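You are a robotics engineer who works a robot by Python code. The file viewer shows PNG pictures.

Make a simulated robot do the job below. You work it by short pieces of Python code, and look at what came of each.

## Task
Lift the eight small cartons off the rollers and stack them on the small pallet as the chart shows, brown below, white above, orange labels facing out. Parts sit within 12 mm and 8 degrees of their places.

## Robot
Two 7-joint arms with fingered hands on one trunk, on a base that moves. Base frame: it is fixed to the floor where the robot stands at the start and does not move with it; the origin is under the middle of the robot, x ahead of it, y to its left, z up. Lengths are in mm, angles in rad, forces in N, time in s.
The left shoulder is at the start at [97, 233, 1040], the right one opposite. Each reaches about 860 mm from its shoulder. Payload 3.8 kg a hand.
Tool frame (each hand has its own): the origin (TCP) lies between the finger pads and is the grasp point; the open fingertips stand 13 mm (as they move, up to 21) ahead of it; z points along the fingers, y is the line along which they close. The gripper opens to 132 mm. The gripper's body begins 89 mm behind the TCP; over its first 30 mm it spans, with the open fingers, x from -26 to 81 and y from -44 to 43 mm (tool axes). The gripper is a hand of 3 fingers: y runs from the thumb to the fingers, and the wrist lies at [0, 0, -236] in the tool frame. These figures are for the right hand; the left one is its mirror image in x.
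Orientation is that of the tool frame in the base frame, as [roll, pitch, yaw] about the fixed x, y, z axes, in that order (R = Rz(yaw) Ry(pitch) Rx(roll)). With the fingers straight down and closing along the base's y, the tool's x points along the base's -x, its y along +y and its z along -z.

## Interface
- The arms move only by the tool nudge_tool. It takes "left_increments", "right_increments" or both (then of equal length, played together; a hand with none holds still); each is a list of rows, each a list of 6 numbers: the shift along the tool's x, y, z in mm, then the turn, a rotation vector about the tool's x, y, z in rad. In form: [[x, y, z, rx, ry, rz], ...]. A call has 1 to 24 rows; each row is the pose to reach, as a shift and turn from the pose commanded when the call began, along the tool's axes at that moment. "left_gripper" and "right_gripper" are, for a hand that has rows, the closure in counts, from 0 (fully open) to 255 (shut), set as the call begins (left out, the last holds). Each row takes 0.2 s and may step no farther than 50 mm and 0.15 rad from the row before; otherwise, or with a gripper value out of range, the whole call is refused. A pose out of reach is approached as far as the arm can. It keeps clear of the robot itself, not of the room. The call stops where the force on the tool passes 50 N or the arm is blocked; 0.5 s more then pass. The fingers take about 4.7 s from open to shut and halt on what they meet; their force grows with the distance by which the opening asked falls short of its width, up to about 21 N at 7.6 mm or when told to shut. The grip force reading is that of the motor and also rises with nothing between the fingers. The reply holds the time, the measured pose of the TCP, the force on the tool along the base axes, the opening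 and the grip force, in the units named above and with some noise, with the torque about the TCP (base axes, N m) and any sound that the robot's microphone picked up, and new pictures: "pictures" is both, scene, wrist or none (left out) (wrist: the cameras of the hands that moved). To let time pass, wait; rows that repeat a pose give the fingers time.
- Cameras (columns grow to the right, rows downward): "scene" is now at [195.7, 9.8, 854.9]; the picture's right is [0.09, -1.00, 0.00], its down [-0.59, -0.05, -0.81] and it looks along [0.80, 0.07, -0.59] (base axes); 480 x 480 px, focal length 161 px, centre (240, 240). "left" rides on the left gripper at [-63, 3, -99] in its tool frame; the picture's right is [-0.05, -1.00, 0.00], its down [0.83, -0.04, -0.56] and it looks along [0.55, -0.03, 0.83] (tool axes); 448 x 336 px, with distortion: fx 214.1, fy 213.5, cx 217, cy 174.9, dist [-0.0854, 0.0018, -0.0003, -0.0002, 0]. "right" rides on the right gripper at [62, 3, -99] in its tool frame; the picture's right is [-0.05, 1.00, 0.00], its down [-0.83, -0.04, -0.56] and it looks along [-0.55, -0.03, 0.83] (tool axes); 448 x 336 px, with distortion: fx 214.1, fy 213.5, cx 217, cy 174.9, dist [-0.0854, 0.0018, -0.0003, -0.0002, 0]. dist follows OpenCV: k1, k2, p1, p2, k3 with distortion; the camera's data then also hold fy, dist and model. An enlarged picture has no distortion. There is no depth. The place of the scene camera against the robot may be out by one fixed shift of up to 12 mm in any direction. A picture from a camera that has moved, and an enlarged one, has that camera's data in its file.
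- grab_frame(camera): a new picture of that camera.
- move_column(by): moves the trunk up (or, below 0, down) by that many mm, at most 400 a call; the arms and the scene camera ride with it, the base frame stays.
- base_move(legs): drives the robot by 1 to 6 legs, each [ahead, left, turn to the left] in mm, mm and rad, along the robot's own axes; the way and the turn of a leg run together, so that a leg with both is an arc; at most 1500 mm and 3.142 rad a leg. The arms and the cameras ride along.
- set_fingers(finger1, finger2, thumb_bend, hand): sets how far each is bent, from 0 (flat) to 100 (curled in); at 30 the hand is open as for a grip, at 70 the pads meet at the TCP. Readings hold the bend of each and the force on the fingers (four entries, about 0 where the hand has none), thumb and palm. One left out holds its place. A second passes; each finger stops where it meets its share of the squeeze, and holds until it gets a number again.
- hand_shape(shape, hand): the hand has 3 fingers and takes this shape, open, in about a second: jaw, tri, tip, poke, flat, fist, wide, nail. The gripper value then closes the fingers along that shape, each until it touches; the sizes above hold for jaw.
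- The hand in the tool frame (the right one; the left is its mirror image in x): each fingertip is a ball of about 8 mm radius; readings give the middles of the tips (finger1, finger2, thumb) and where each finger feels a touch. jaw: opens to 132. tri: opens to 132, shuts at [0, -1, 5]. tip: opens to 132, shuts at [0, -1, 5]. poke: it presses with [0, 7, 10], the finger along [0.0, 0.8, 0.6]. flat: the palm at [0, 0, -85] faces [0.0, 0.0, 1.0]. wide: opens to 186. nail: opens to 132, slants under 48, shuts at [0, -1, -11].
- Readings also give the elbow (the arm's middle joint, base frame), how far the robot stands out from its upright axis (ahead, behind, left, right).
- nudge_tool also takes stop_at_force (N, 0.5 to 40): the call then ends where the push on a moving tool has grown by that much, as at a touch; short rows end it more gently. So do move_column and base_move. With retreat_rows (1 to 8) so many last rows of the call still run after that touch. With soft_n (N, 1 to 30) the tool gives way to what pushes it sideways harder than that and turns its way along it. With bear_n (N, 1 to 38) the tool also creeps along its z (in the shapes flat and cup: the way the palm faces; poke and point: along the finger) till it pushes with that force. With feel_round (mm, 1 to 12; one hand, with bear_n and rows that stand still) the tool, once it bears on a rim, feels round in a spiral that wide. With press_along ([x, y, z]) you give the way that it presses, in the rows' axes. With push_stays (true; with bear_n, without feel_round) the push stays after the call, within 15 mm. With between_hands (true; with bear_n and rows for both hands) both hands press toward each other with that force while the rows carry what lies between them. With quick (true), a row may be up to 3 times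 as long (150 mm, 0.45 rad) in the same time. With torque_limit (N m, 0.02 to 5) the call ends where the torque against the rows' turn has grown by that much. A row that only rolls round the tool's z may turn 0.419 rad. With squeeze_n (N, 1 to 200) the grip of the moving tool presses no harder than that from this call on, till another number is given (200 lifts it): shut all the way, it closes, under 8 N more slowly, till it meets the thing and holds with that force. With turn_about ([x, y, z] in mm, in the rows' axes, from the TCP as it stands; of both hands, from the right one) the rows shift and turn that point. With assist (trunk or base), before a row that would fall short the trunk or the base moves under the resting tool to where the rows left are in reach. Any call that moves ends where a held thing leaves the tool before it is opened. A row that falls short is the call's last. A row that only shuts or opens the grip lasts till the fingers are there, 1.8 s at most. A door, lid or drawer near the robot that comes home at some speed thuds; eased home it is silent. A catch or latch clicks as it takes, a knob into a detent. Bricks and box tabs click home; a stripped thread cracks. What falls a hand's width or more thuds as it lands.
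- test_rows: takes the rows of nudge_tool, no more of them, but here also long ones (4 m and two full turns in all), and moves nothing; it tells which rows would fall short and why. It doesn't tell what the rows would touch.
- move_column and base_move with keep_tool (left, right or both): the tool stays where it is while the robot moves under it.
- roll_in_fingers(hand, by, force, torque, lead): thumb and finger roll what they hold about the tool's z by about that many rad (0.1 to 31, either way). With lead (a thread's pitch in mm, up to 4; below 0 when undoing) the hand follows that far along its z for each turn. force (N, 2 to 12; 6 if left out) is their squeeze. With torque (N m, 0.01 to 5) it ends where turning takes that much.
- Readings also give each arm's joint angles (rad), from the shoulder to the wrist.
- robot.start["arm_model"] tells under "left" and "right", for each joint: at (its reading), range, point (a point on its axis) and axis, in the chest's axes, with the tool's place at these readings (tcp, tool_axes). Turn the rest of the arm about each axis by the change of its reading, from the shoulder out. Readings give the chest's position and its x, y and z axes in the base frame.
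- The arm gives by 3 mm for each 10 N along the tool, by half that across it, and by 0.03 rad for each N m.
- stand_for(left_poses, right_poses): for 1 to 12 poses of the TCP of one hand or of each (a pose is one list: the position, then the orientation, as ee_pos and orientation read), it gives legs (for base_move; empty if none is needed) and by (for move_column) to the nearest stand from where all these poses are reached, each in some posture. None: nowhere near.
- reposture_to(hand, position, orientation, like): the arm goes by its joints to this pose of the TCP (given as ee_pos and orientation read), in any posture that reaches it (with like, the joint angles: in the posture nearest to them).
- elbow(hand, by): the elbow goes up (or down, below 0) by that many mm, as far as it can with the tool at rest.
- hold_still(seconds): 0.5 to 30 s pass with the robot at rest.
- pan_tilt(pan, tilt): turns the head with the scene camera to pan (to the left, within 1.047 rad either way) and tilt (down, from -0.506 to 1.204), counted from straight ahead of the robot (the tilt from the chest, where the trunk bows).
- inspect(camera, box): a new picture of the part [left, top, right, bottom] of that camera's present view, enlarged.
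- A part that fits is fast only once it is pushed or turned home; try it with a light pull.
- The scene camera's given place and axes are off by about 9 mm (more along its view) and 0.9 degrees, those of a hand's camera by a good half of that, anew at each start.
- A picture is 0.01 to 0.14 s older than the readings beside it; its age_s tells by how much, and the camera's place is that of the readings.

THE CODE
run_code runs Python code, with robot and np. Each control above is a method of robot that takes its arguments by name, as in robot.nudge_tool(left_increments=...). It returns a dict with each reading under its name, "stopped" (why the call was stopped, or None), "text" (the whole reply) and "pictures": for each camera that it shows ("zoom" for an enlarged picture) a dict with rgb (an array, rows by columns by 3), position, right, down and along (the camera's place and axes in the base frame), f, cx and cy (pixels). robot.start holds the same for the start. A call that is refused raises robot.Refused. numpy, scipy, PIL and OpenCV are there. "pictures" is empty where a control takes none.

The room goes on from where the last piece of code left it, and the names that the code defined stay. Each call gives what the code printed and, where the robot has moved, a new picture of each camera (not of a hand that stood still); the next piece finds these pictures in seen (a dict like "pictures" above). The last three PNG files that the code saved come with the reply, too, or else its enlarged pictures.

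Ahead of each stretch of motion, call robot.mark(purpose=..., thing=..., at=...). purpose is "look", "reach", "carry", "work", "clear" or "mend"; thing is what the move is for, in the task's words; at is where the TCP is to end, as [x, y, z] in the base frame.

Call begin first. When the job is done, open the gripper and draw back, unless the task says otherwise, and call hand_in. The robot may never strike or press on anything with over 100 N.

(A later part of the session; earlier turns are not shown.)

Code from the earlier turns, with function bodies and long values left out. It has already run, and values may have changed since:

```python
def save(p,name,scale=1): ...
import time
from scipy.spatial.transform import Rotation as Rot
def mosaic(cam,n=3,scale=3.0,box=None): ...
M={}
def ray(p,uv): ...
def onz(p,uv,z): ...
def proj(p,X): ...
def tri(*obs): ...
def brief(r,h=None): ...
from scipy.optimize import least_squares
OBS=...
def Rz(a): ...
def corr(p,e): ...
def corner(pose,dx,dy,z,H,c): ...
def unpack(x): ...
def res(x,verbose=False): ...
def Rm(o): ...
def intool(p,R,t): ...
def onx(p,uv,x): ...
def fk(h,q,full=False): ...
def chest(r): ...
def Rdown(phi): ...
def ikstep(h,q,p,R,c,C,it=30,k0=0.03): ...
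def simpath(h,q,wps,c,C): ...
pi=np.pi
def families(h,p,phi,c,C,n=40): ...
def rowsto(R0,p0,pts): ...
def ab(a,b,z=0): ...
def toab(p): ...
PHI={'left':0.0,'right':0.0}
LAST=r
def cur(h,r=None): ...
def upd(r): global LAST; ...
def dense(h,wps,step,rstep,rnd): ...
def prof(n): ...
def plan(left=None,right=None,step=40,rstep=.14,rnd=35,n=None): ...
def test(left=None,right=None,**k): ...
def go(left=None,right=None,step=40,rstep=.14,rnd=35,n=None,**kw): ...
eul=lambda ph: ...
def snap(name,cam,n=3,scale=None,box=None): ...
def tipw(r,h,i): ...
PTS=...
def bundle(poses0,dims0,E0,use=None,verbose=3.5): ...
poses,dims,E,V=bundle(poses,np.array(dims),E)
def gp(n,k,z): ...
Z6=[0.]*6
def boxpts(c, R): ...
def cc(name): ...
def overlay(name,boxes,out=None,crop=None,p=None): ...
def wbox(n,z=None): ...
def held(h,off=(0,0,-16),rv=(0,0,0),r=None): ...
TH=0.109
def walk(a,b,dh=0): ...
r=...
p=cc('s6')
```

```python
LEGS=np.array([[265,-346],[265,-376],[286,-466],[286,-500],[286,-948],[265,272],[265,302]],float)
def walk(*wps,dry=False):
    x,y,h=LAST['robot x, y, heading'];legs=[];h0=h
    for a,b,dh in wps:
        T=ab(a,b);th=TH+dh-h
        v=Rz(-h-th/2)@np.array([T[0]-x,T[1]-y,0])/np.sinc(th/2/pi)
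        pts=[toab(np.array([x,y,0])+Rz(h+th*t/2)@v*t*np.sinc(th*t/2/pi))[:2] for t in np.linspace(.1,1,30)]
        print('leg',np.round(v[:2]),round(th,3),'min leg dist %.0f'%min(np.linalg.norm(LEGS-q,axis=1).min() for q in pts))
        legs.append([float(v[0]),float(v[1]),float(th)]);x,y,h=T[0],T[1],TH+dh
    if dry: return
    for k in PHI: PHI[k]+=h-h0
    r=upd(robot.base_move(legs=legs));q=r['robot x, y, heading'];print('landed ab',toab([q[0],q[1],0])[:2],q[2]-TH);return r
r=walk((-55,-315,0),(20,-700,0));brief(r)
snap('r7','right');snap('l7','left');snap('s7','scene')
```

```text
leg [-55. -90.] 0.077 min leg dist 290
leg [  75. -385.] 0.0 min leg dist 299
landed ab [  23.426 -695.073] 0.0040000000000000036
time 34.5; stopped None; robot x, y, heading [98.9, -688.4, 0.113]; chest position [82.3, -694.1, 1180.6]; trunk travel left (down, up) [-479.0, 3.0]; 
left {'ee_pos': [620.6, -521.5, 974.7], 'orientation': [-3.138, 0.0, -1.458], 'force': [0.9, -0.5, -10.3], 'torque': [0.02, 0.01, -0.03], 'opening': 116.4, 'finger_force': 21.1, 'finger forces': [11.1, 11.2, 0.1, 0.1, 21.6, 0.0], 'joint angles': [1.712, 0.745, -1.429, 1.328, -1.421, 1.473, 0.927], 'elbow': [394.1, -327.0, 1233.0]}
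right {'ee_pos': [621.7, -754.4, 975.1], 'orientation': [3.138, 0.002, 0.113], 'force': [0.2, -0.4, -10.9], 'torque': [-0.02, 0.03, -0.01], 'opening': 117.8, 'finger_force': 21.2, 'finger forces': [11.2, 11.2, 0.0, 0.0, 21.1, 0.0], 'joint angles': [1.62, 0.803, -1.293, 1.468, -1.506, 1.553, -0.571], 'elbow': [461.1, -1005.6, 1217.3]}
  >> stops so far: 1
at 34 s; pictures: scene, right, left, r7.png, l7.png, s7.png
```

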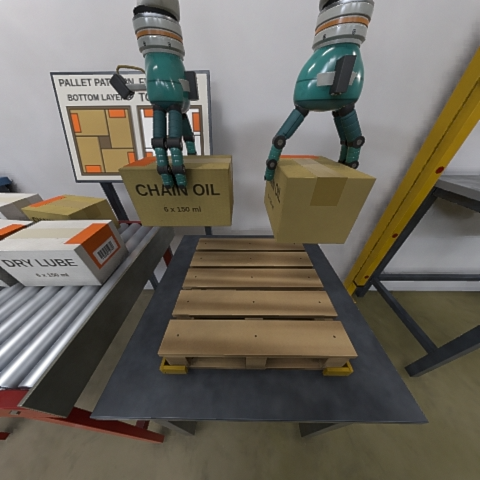

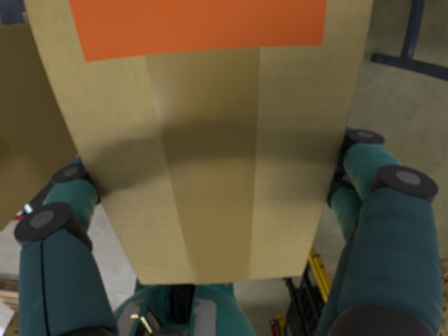

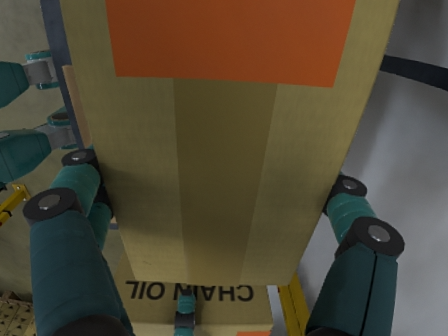

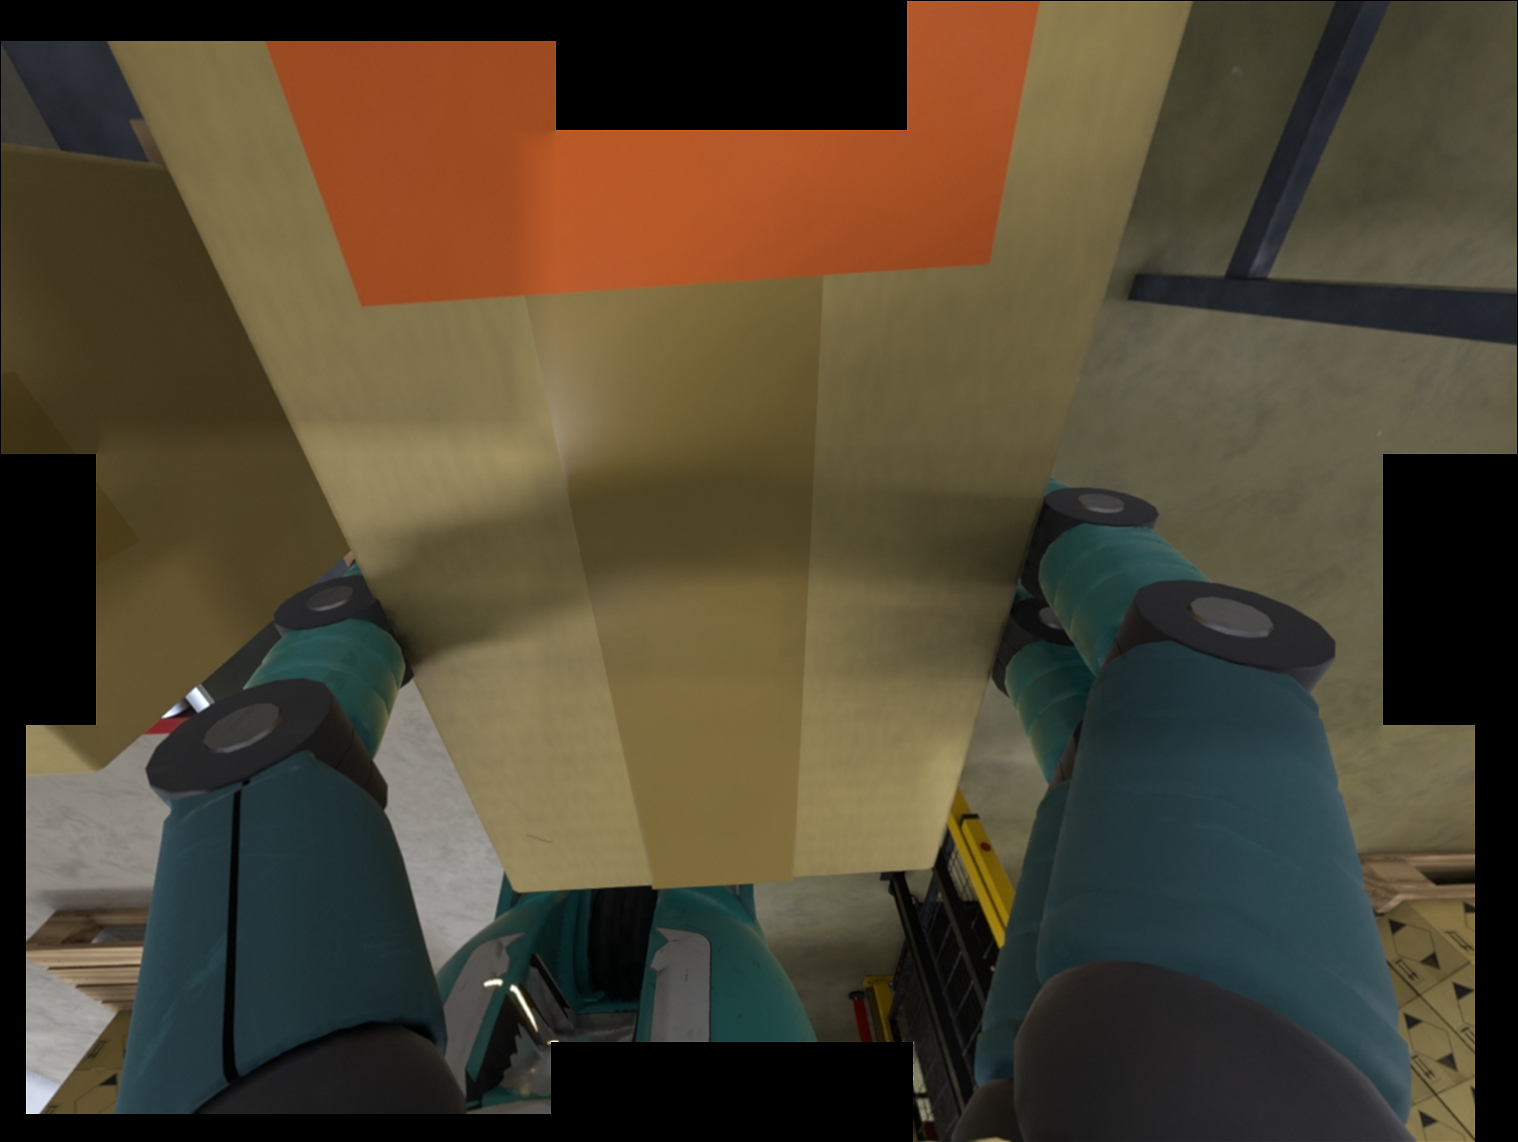

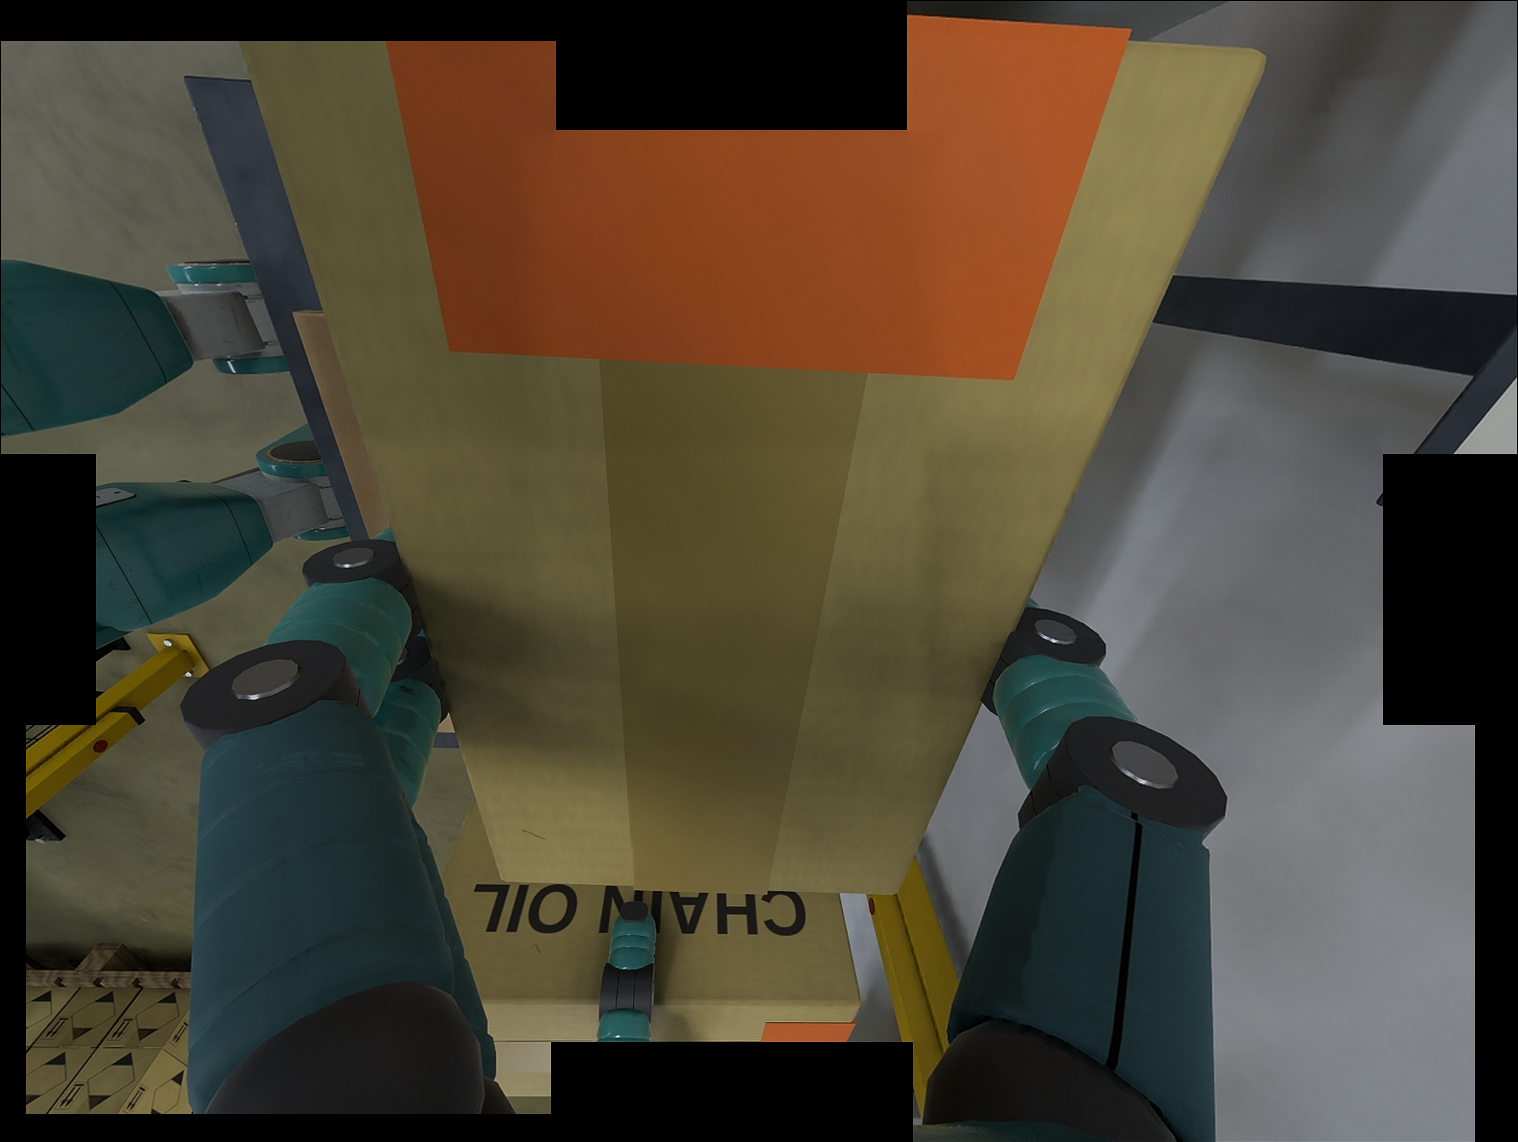

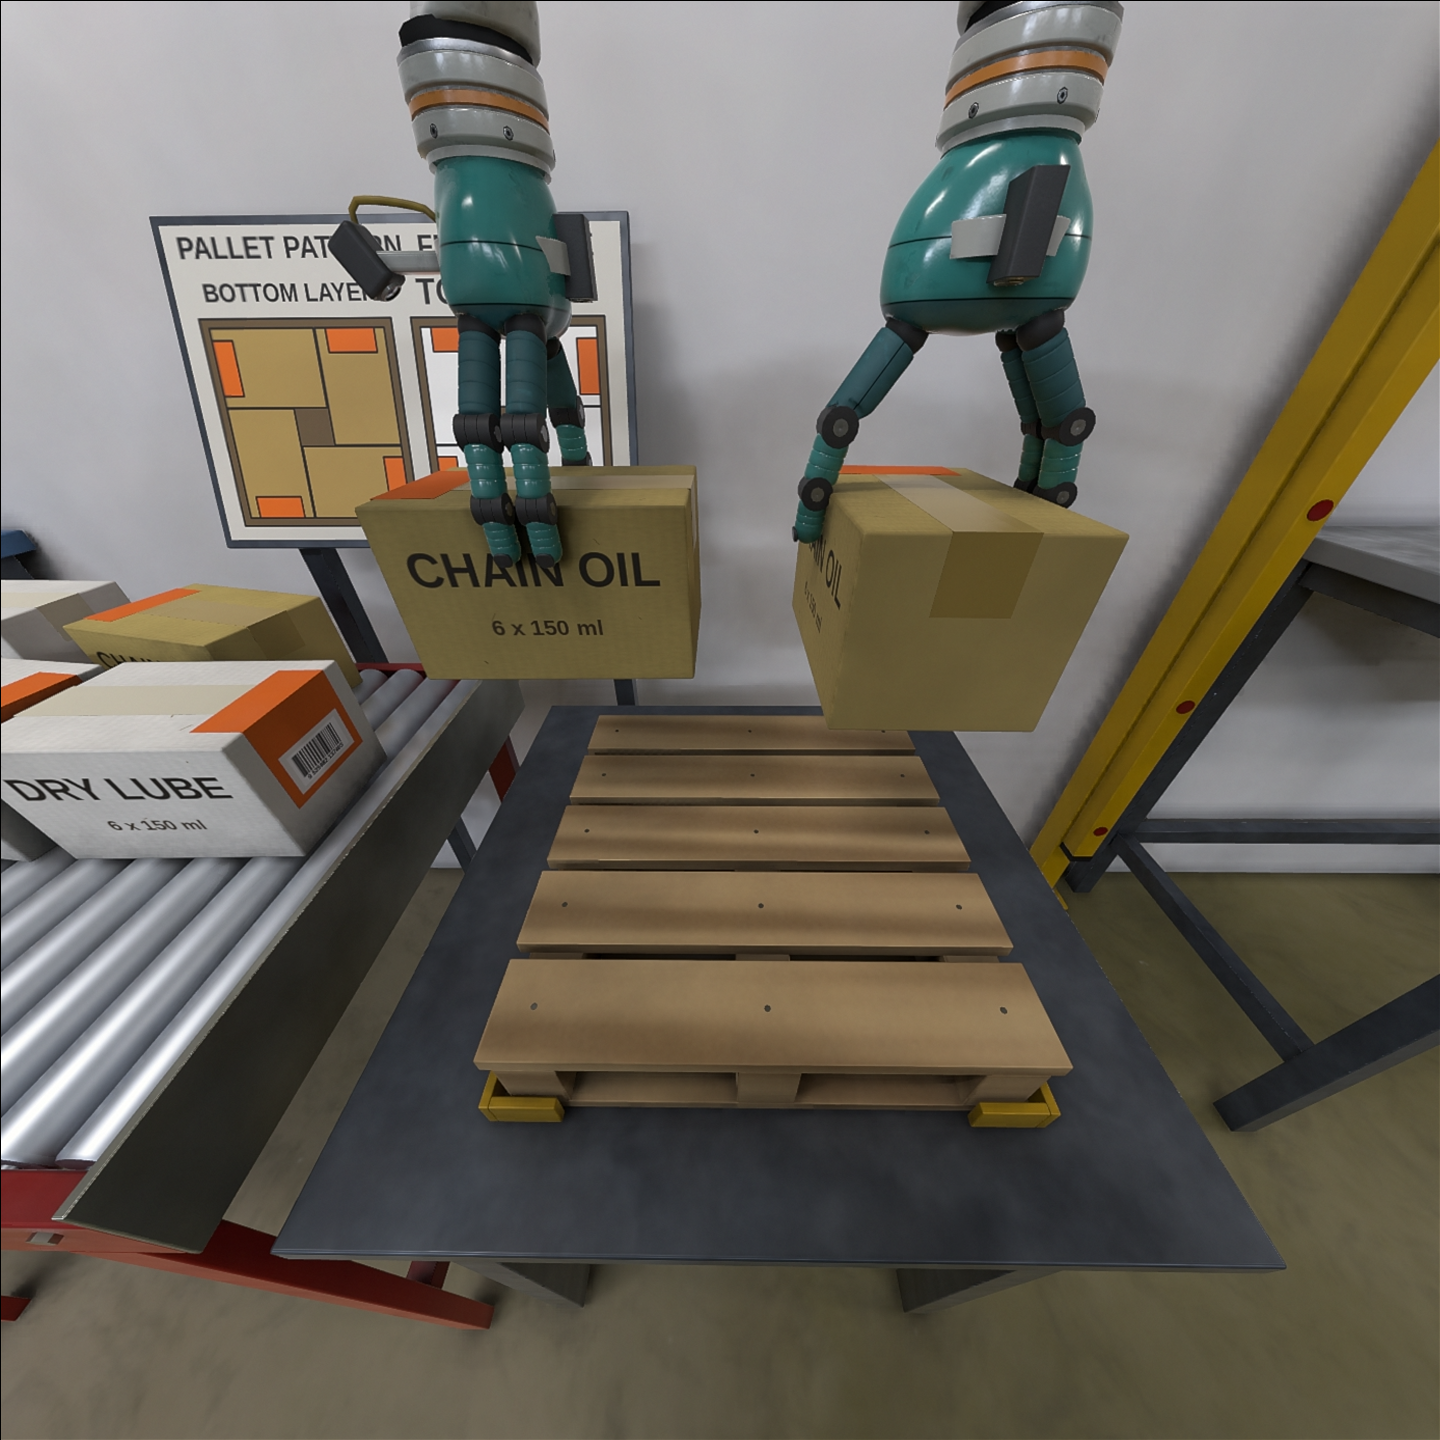

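```python
OBS['s7']={'P':dict(NL=(473,1059),NR=(1073,1066),FL=(598,715)),'W1':dict(FR=(332,661),NR=(222,752),bNR=(304,856),bNL=(80,858),bFR=(387,759)),'B4':dict(FL=(192,584),FR=(321,597),NL=(63,627))}
OBS['l7']={'P':dict(NL=(293,312))};OBS['r7']={'P':dict(FL=(131,119))}
OBS['s6']={'P':dict(NL=(1226,991),FR=(1238,683)),'W2':dict(NL=(305,740),NR=(571,744),bNL=(374,847),bNR=(594,854)),'W1':dict(NL=(618,741),bNL=(636,847),bNR=(856,832)),'W4':dict(NL=(221,630),FL=(299,585)),'B3':dict(FR=(252,670),bNR=(235,873)),'W3':dict(FR=(80,790))}
OBS['l6']={'B4':dict(FL=(1344,193))}
for v,n,k in [('s1','B3','NR'),('s1','W4','NR'),('r3','W2','NR'),('l3','W1','NL')]: OBS[v][n].pop(k,None)
def match(name,B,uvs,sg):
    U=proj(cc(name),B);out=[]
    for uv in uvs:
        i=np.linalg.norm(U-uv,axis=1).argmin();out.append((B[i],uv,sg))
    return out
HL=held('left',(0,0,-16));HR=held('right',(0,-1.3,-14))
PTS['s7']=match('s7',HL,[(354,507),(686,505),(697,466),(429,679),(694,678)],2.5)+match('s7',HR,[(860,535),(1129,535),(829,729),(1031,731)],2.5)
SH=np.zeros(3)
def corr2(name,e,sh):
    p=corr(M[name],e)
    if M[name]['cam']=='scene':
        hd=M[name]['r']['robot x, y, heading'][2] if 'r' in M[name] else 0
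        p['position']=p['position']+Rz(hd)@sh
    return p
def cc(name): return corr2(name,E[M[name]['cam']],SH)
def bundle(use=None,verbose=3.5):
    global poses,dims,E,V,SH
    views=use or list(OBS);names=[n for n in poses if any(n in OBS[v] for v in views)];cams=['scene','left','right']
    def unpack(x):
        P={n:x[3*i:3*i+3] for i,n in enumerate(names)};k=3*len(names)
        d=x[k:k+7];k+=7
        E={c:x[k+6*i:k+6*i+6] for i,c in enumerate(cams)};k+=18
        return P,d,E,{v:x[k+6*i:k+6*i+6] for i,v in enumerate(views)},x[-3:]
    def res(x,vb=None):
        P,(W,L,H,zt,px,py,pz),E,V,sh=unpack(x);out=list(sh/6)
        for v in views:
            p=corr2(v,E[M[v]['cam']]+V[v],sh)
            for n,d in OBS[v].items():
                z=pz+H if n[0]=='b' else pz+2*H if n[0]=='t' else zt
                for c,uv in d.items():
                    X=corner(P[n],px,py,pz,0,c) if n=='P' else corner(P[n],W,L,z,H,c)
                    sg=np.hypot(1.3,.4*p['f']/((X-p['position'])@p['along']))
                    e=proj(p,X)-uv;out+=list(e/sg)
                    if vb and np.linalg.norm(e)>vb*sg/1.4: print(v,n,c,e)
            for X,uv,sg in PTS.get(v,[]):
                e=proj(p,X)-uv;out+=list(e/sg)
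                if vb and np.linalg.norm(e)>1.5*sg: print(v,'pt',uv,e)
            out+=list(V[v][:3]/.8)+list(V[v][3:]/0.002)
        for c in E:
            k=1 if c=='scene' else 0.55
            out+=list(E[c][:3]/(7*k))+list(E[c][3:]/(0.015*k))
        return np.array(out)
    x0=np.r_[np.concatenate([poses[n] for n in names]),dims,np.concatenate([E[c] for c in cams]),np.concatenate([V.get(v,np.zeros(6)) for v in views]),SH]
    sol=least_squares(res,x0,loss='soft_l1',x_scale='jac',max_nfev=15);res(sol.x,verbose)
    P,dims,E,V,SH=unpack(sol.x);poses.update(P)
    for n in names: print(n,poses[n],'ab',toab(np.r_[poses[n][:2],0])[:2])
    print(dims)
t=time.time();bundle();print(E,SH);print(V);print(time.time()-t)
def pbox():
    return np.array([corner(poses['P'],dims[4],dims[5],dims[6],0,c) for c in ['FL','FR','NR','NL']])
overlay('s7',[pbox(),HL,HR],crop=(300,400,1200,1150))
```

```text
s1 B3 FL [4.488 0.586]
s2 B1 FR [ 4.018 -1.692]
s3 B1 FR [ 3.998 -1.388]
s7 W1 FR [3.838 0.267]
s7 pt (1031, 731) [ 6.888 -1.216]
s6 W2 NR [-2.8   3.34]
s6 B3 FR [ 5.405 -0.395]
s6 B3 bNR [-7.898 -1.803]
B1 [293.076  12.189   0.607] ab [292.662 -19.765]
B2 [ 380.184 -237.111    0.111] ab [ 352.134 -277.062]
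B3 [495.535 265.118   0.096] ab [521.434 209.639]
B4 [699.848 -76.327  -0.106] ab [ 687.391 -152.007]
W1 [ 549.002 -218.279    0.132] ab [ 521.999 -276.706]
W2 [531.977 -16.755  -0.007] ab [526.997 -74.526]
W3 [355.863 256.444   0.09 ] ab [381.648 216.21 ]
W4 [699.23  193.185   0.091] ab [716.095 115.973]
P [ 569.087 -665.259    0.111] ab [ 493.34  -723.219]
[118.271 178.867 107.886 849.221 328.608 332.152 739.179]
{'scene': array([ -3.293,   0.635, -10.346,  -0.031,  -0.011,  -0.001]), 'left': array([-0.455, -4.67 , -6.127, -0.003, -0.003,  0.007]), 'right': array([0.364, 3.01 , 3.637, 0.005, 0.002, 0.005])} [-3.819 -3.296  0.804]
{'s1': array([-0.389,  0.039, -0.532, -0.   ,  0.001,  0.   ]), 'l1': array([ 0.167, -0.262,  0.498, -0.   ,  0.001, -0.001]), 'r1': array([-0.681, -0.225, -0.491,  0.003, -0.001, -0.001]), 'r0': array([ 0.271,  0.35 ,  0.226, -0.   ,  0.   ,  0.001]), 'l0': array([-0.265,  0.953, -0.786, -0.001,  0.   ,  0.   ]), 's2': array([ 0.093, -0.137,  0.286,  0.   ,  0.   , -0.   ]), 'r3': array([ 0.342, -0.027,  0.19 , -0.   ,  0.   ,  0.001]), 'l3': array([-0.096, -0.352, -0.465, -0.001, -0.001, -0.   ]), 's3': array([-0.04 , -0.011,  0.656,  0.001, -0.   , -0.   ]), 'l4': array([ 0.042,  0.617,  0.832,  0.   , -0.001,  0.001]), 'r4': array([-0.083, -0.199, -0.122,  0.   , -0.   , -0.   ]), 's7': array([ 0.195,  0.08 , -1.602, -0.   ,  0.   , -0.   ]), 'l7': array([ 0.19 , -0.519, -0.099,  0.001,  0.   ,  0.001]), 'r7': array([ 0.043,  0.225,  0.259, -0.001,  0.   , -0.   ]), 's6': array([-0.179,  0.055,  0.116, -0.001, -0.001,  0.   ]), 'l6': array([-0.081, -0.238, -0.078,  0.   ,  0.   , -0.   ])}
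8.222705602645874
at 34 s; pictures: s7.png
```

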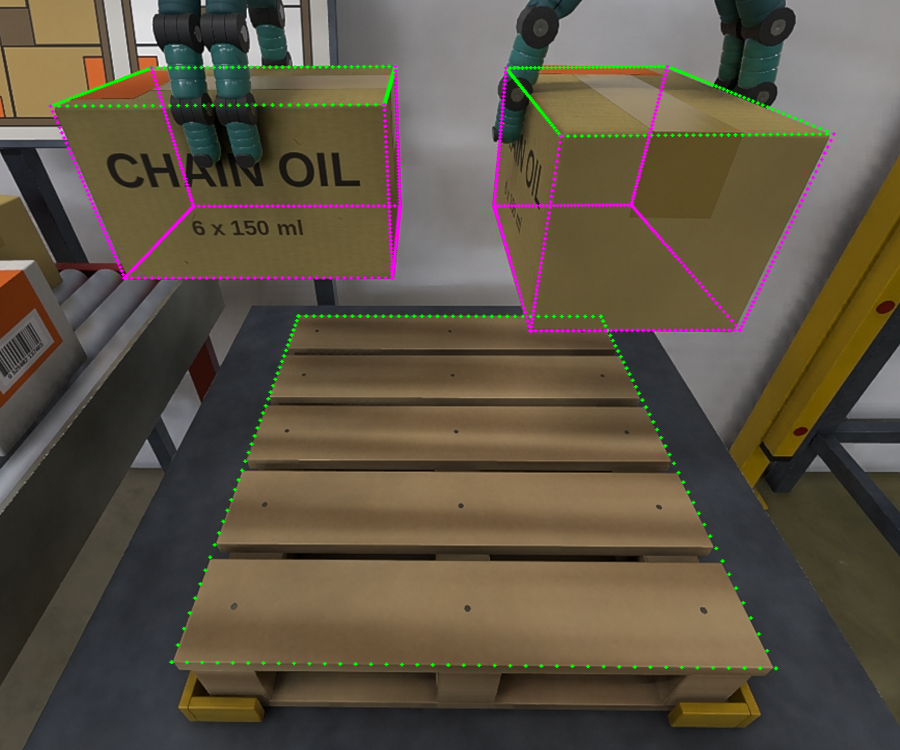

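```python
TP=0.111;PC=np.array([569.1,-665.3,0]);SA,SB=62.0,92.2
def pal(a,b,z,k=None):
    p=PC+Rz(TP)@np.array([a,b,z],float)
    return p if k is None else np.r_[p,TP+k*pi/2]
def topal(p): return Rz(-TP)@(np.array(p,float)-PC)
L3=lambda p:[round(float(x),1) for x in p[:3]]
T=pal(SA,-SB-2.5,832,2)
robot.mark(purpose="carry",thing="brown carton to the far right place, bottom layer",at=L3(T))
r=go(right=[pal(SA,-SB-2.5,880,2),pal(SA,-SB-2.5,840,2)],step=28,rnd=20);brief(r,'right')
r=go(right=[pal(SA,-SB-2.5,828,2)],step=3,stop_at_force=7);brief(r,'right');print(topal(r['right_ee_pos']))
snap('s8','scene',2,4,[120,120,400,380])
def sbox(a,b,k,z): return boxpts(pal(a,b,z),Rz(TP+(k+1)*pi/2))
overlay('s8',[sbox(SA,-SB,2,847.3)])
```

```text
time 36.9; stopped None; robot x, y, heading [98.9, -688.3, 0.113]; chest position [83.7, -693.6, 1182.2]; trunk travel left (down, up) [-479.0, 3.0]; 
right {'ee_pos': [641.6, -752.5, 839.6], 'orientation': [3.138, 0.004, 0.113], 'force': [-0.3, -0.7, -11.0], 'torque': [-0.03, -0.02, 0.01], 'opening': 117.8, 'finger_force': 21.2, 'finger forces': [11.1, 11.0, 0.0, 0.1, 21.0, 0.0], 'joint angles': [1.442, 0.665, -1.382, 1.281, -1.651, 1.356, -0.658], 'elbow': [465.1, -984.5, 1145.2]}
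  >> right joints allow a turn about the tool's z of: [3.665, -2.269]
  >> stops so far: 1
time 38.5; stopped stopped in row 6 (right hand): the force on the tool changed by as much as was asked; the commanded pose now lies on the row's line, as far along as the tool got; robot x, y, heading [98.9, -688.3, 0.111]; chest position [83.5, -693.6, 1182.2]; trunk travel left (down, up) [-479.0, 3.0]; 
right {'ee_pos': [641.5, -751.5, 835.0], 'orientation': [3.141, -0.003, 0.113], 'force': [0.0, -0.8, -7.9], 'torque': [-0.16, -0.01, 0.01], 'opening': 117.4, 'finger_force': 21.1, 'finger forces': [11.1, 11.1, 0.0, 0.0, 21.2, 0.0], 'joint angles': [1.435, 0.665, -1.386, 1.286, -1.66, 1.344, -0.653], 'elbow': [465.2, -984.6, 1143.7]}
  >> right joints allow a turn about the tool's z of: [3.665, -2.269]
  >> stops so far: 1
  >> stopped in row 6 (right hand): the force on the tool changed by as much as was asked; the commanded pose now lies on the row's line, as far along as the tool got
[ 62.406 -93.689 835.   ]
at 38 s; pictures: scene, right, s8.png
```

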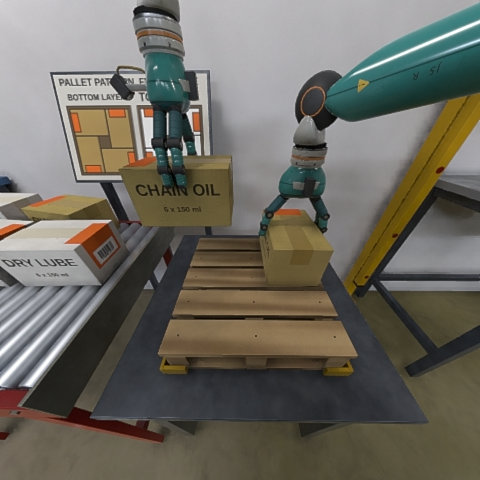

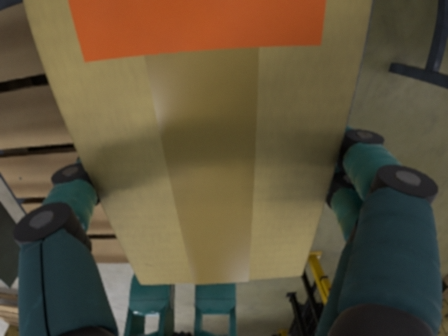

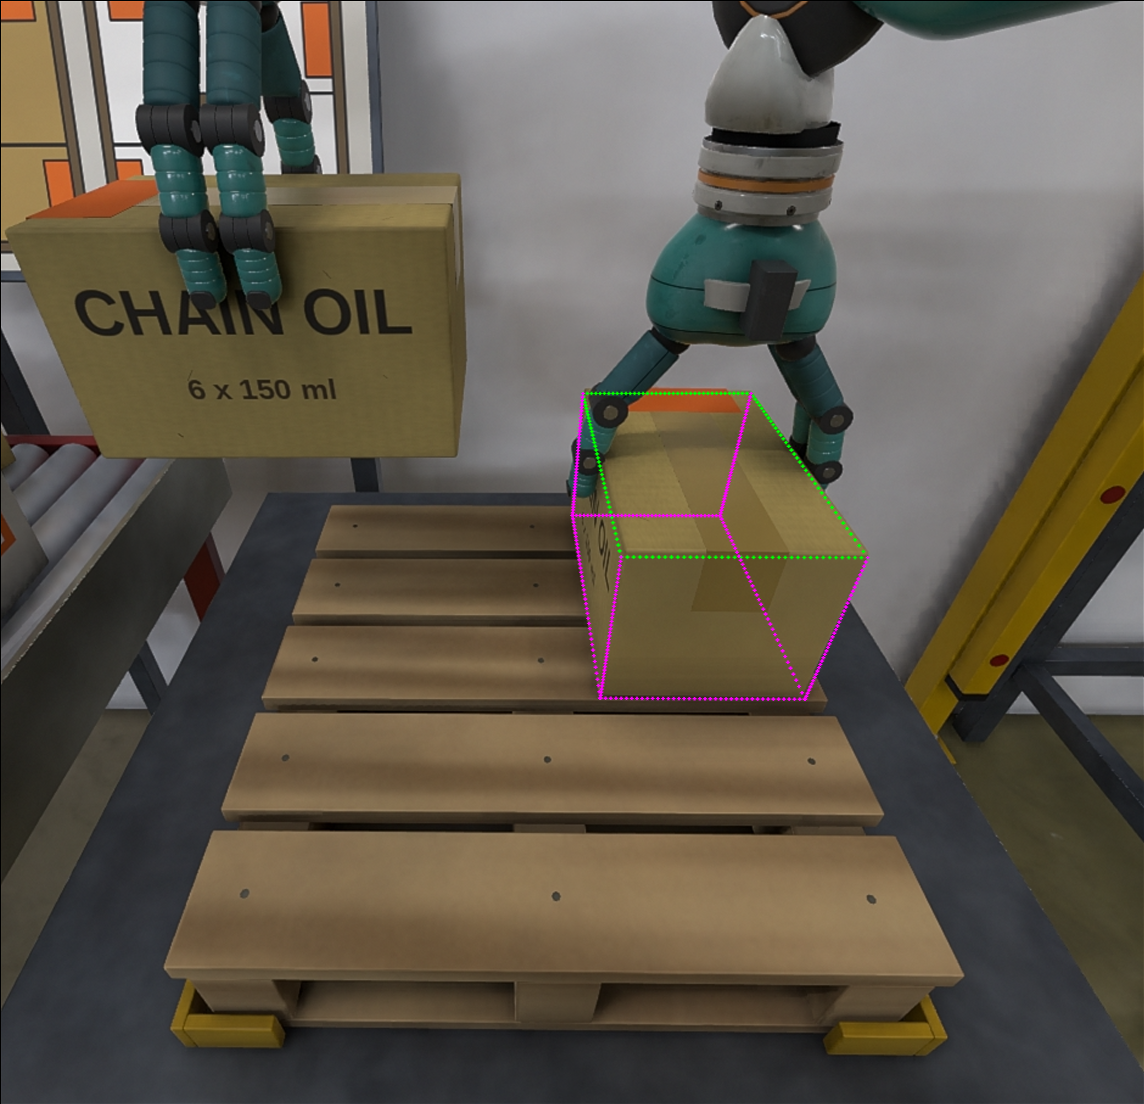

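```python
def release(h,dz=0.):
    return upd(robot.nudge_tool(**{h+'_increments':[[0,0,dz,0,0,0]]*(1 if dz==0 else 2),h+'_gripper':0}))
def rel_to_now(n,k,z,stand):
    a,b,dh=stand;x,y,h=LAST['robot x, y, heading']
    d=Rz(-TH-dh)@(np.r_[poses[n][:2],z]-ab(a,b))
    return np.r_[np.array([x,y,0])+Rz(h)@d,poses[n][2]+k*pi/2-TH-dh+h]
def up(h,z): p,R,ph=cur(h);return [p[0],p[1],z,ph]
S2=(55,-20,.25)
TR=rel_to_now('B4',3,910,S2)
robot.mark(purpose="clear",thing="brown carton on the far right place",at=L3(TR))
r=release('right',1.0);brief(r,'right')
assert r['right_opening']>128
r=go(right=[up('right',895),TR],step=35,rnd=20);brief(r,'right')
snap('s9','scene',2,4,[120,120,400,380]);overlay('s9',[sbox(SA,-SB,2,848.5)])
```

```text
time 39.3; stopped None; robot x, y, heading [98.9, -688.3, 0.113]; chest position [82.1, -693.4, 1181.1]; trunk travel left (down, up) [-479.0, 3.0]; 
right {'ee_pos': [640.4, -752.5, 834.0], 'orientation': [-3.138, -0.005, 0.113], 'force': [0.6, 1.7, 0.9], 'torque': [0.08, 0.01, -0.01], 'opening': 125.7, 'finger_force': 0.0, 'finger forces': [0.1, 0.0, 0.0, 0.0, 2.0, 0.1], 'joint angles': [1.429, 0.667, -1.384, 1.286, -1.66, 1.337, -0.656], 'elbow': [465.3, -987.5, 1140.7]}
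  >> right joints allow a turn about the tool's z of: [3.665, -2.269]
  >> stops so far: 1
Traceback (most recent call last):
  File "code24", line 13, in <module>
    assert r['right_opening']>128
           ^^^^^^^^^^^^^^^^^^^^^^
AssertionError
at 39 s; pictures: scene, right
```

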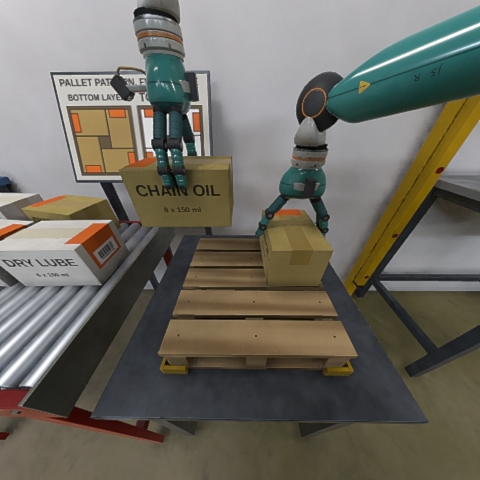

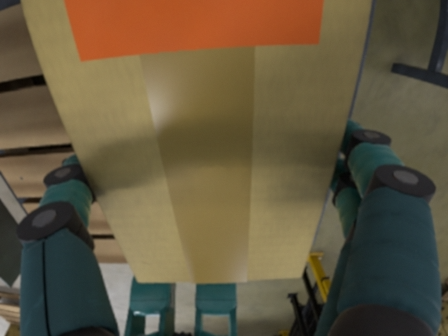

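```python
w=np.array(up('right',895));w[1]+=4
r=go(right=[w,TR],step=35,rnd=20);brief(r,'right')
snap('s9','scene',2,4,[120,120,400,380]);overlay('s9',[sbox(SA,-SB,2,848.5)])
snap('r9','right');overlay('r9',[sbox(SA,-SB,2,848.5),pbox()])
```

```text
time 42.3; stopped None; robot x, y, heading [98.9, -688.3, 0.113]; chest position [82.2, -693.4, 1181.0]; trunk travel left (down, up) [-479.0, 3.0]; 
right {'ee_pos': [707.2, -907.7, 909.9], 'orientation': [-3.135, -0.002, 1.212], 'force': [1.3, 0.2, 0.1], 'torque': [0.01, -0.01, 0.01], 'opening': 131.6, 'finger_force': 0.1, 'finger forces': [0.0, 0.1, 0.0, 0.0, 0.0, 0.1], 'joint angles': [1.461, 0.909, -1.304, 1.105, -1.536, 1.454, -2.176], 'elbow': [447.8, -1053.8, 1181.4]}
  >> right joints allow a turn about the tool's z of: [5.061, -0.698]
  >> stops so far: 1
at 42 s; pictures: scene, right, s9.png, r9.png
```

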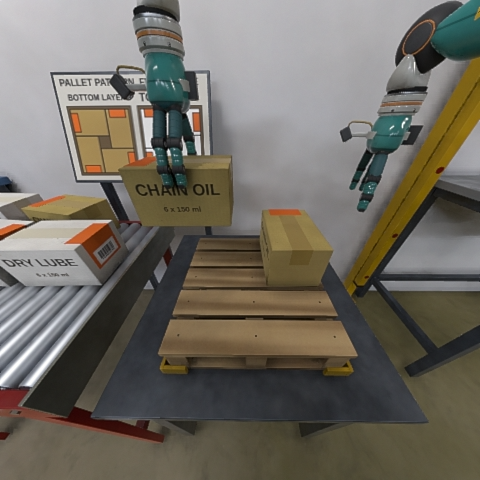

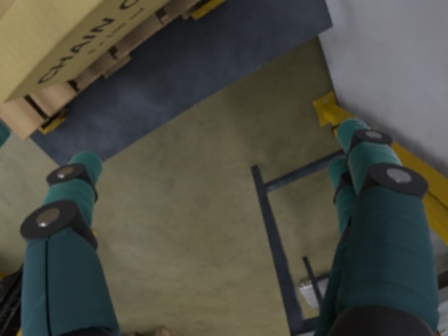

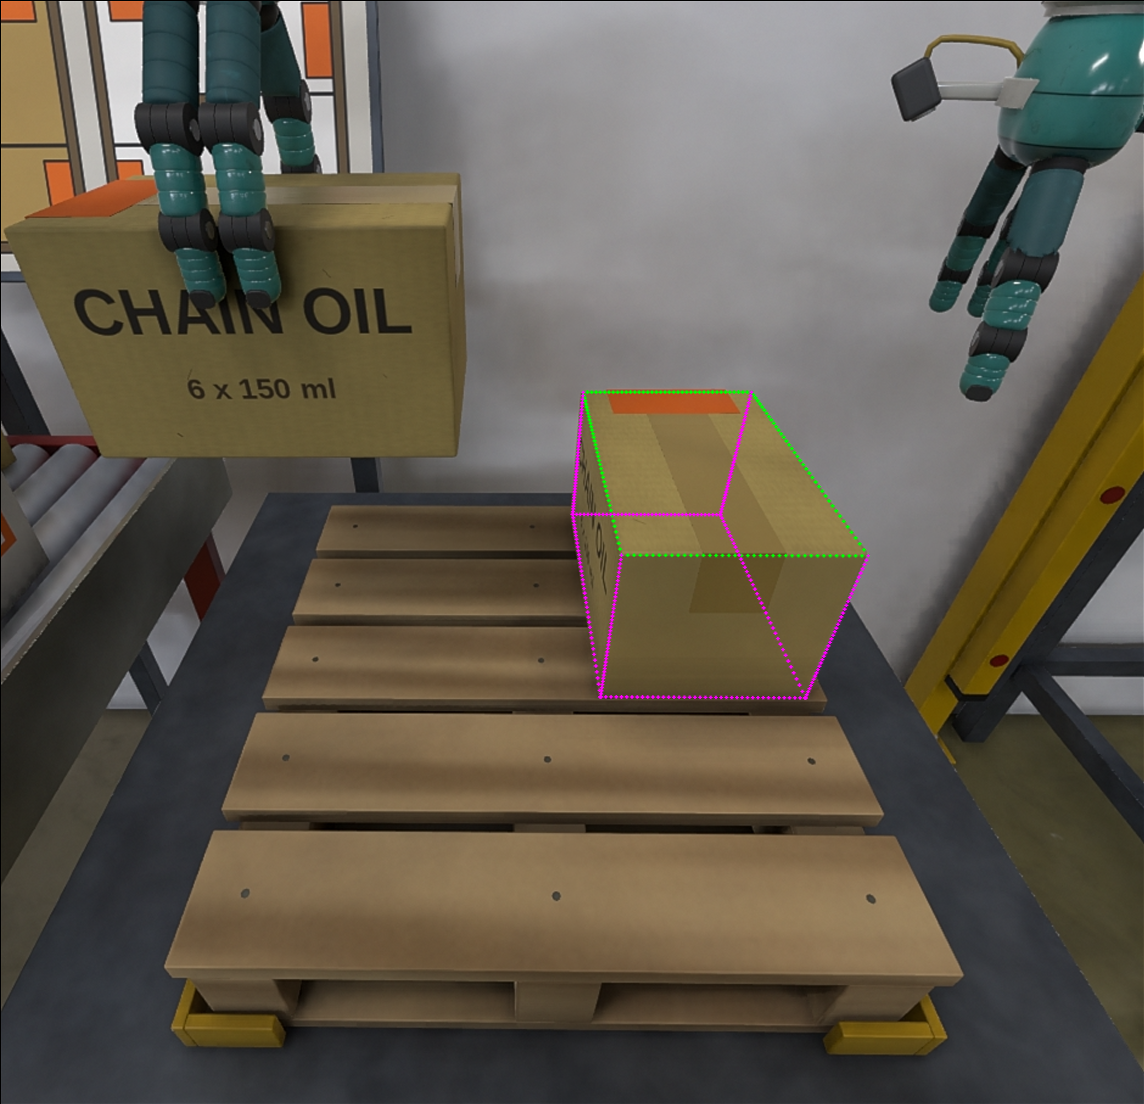

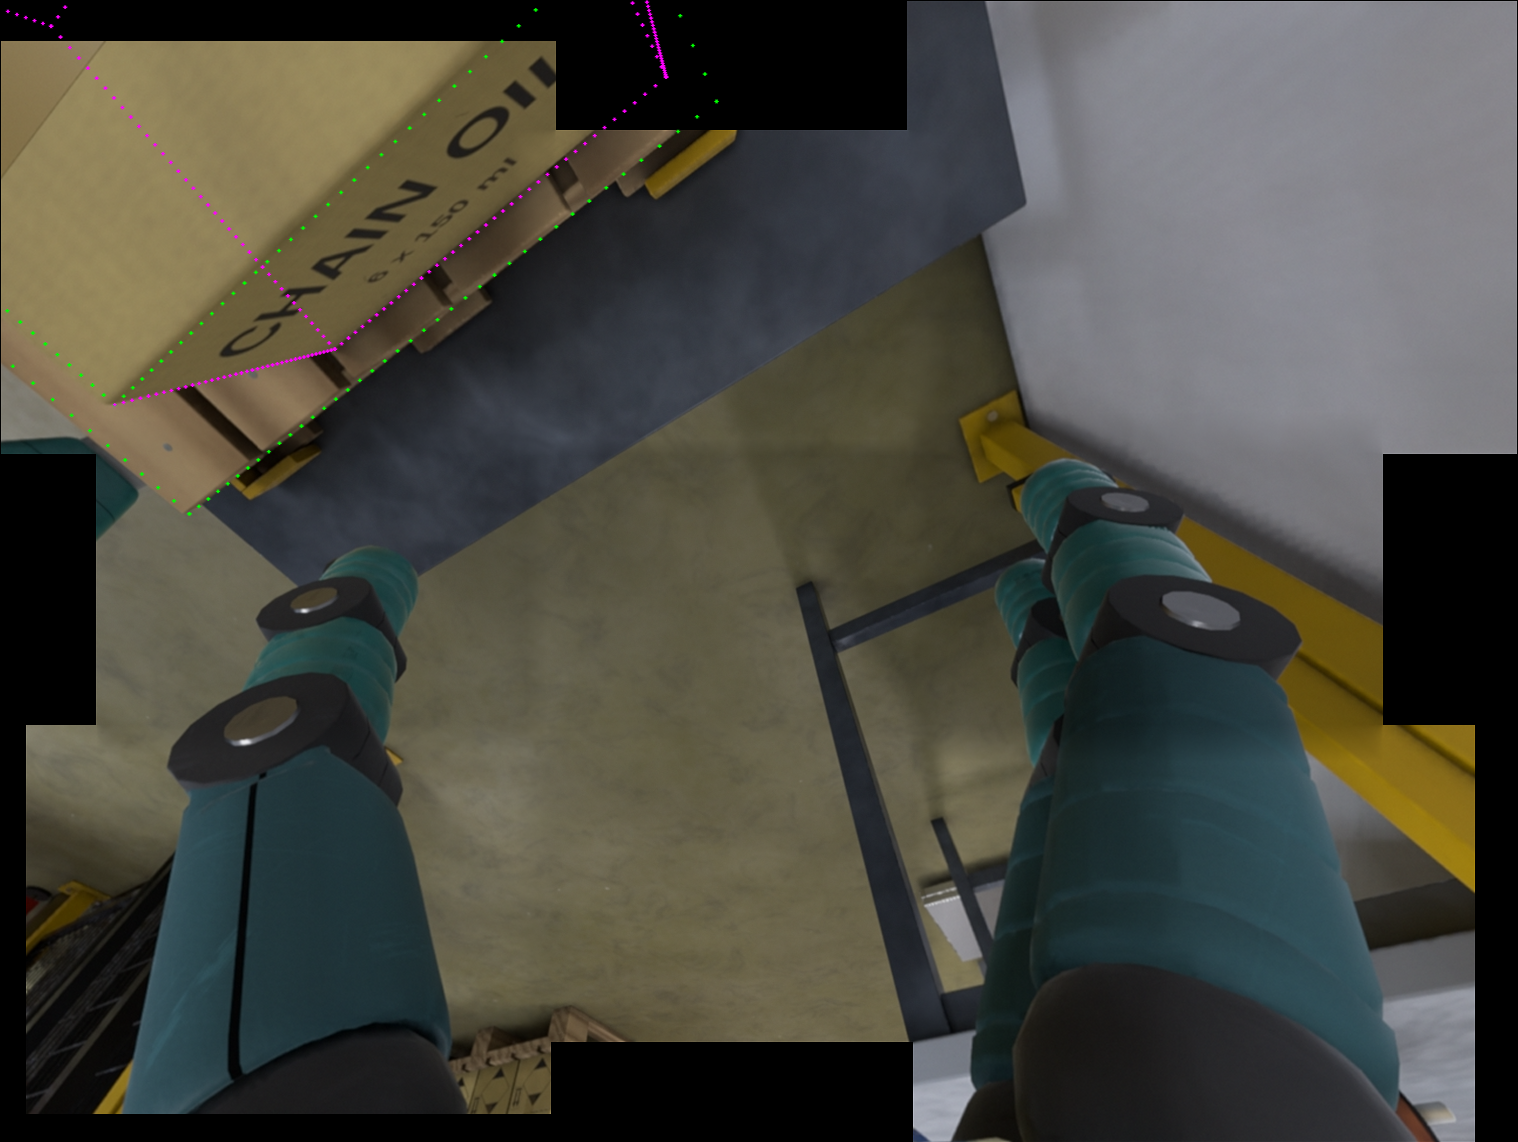

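```python
def release(h):
    return upd(robot.nudge_tool(**{h+'_increments':[Z6],h+'_gripper':0}))
a_,b_=SB-1,SA+.5
robot.mark(purpose="carry",thing="brown carton to the far left place, bottom layer",at=L3(pal(a_,b_,832)))
r=go(left=[pal(a_,b_+18,900,1),pal(a_,b_,845,1),pal(a_,b_,837,1)],step=25,rnd=20);brief(r,'left');print(topal(r['left_ee_pos']))
assert not r['stopped']
r=go(left=[pal(a_,b_,829,1)],step=3,stop_at_force=9);brief(r,'left');print(topal(r['left_ee_pos']))
snap('s10','scene',2,4,[120,120,400,380]);overlay('s10',[sbox(SB,SA,1,848.5)])
```

```text
time 45.3; stopped None; robot x, y, heading [98.9, -688.3, 0.113]; chest position [82.2, -693.6, 1181.0]; trunk travel left (down, up) [-479.0, 3.0]; 
left {'ee_pos': [651.6, -594.0, 839.4], 'orientation': [3.141, -0.002, -1.457], 'force': [-0.8, 0.0, -11.1], 'torque': [-0.02, 0.04, -0.02], 'opening': 115.5, 'finger_force': 21.3, 'finger forces': [11.0, 11.0, 0.0, 0.0, 21.3, 0.0], 'joint angles': [1.567, 0.372, -1.501, 0.906, -1.517, 1.309, 0.843], 'elbow': [416.5, -422.8, 1147.7]}
  >> left joints allow a turn about the tool's z of: [3.84, -2.094]
  >> stops so far: 1
[ 89.89   61.723 839.4  ]
time 47.2; stopped stopped in row 6 (left hand): the force on the tool changed by as much as was asked; the commanded pose now lies on the row's line, as far along as the tool got; robot x, y, heading [98.9, -688.3, 0.113]; chest position [82.0, -693.6, 1181.0]; trunk travel left (down, up) [-479.0, 3.0]; 
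left {'ee_pos': [653.2, -593.4, 833.3], 'orientation': [3.138, -0.001, -1.458], 'force': [2.9, 0.1, -5.5], 'torque': [0.01, 0.09, 0.03], 'opening': 114.9, 'finger_force': 21.0, 'finger forces': [10.4, 10.5, 0.1, 0.1, 22.3, 0.1], 'joint angles': [1.56, 0.361, -1.501, 0.881, -1.515, 1.307, 0.827], 'elbow': [419.5, -424.3, 1146.8]}
  >> left joints allow a turn about the tool's z of: [3.84, -2.094]
  >> stops so far: 1
  >> stopped in row 6 (left hand): the force on the tool changed by as much as was asked; the commanded pose now lies on the row's line, as far along as the tool got
[ 91.547  62.142 833.3  ]
at 47 s; pictures: scene, left, s10.png
```

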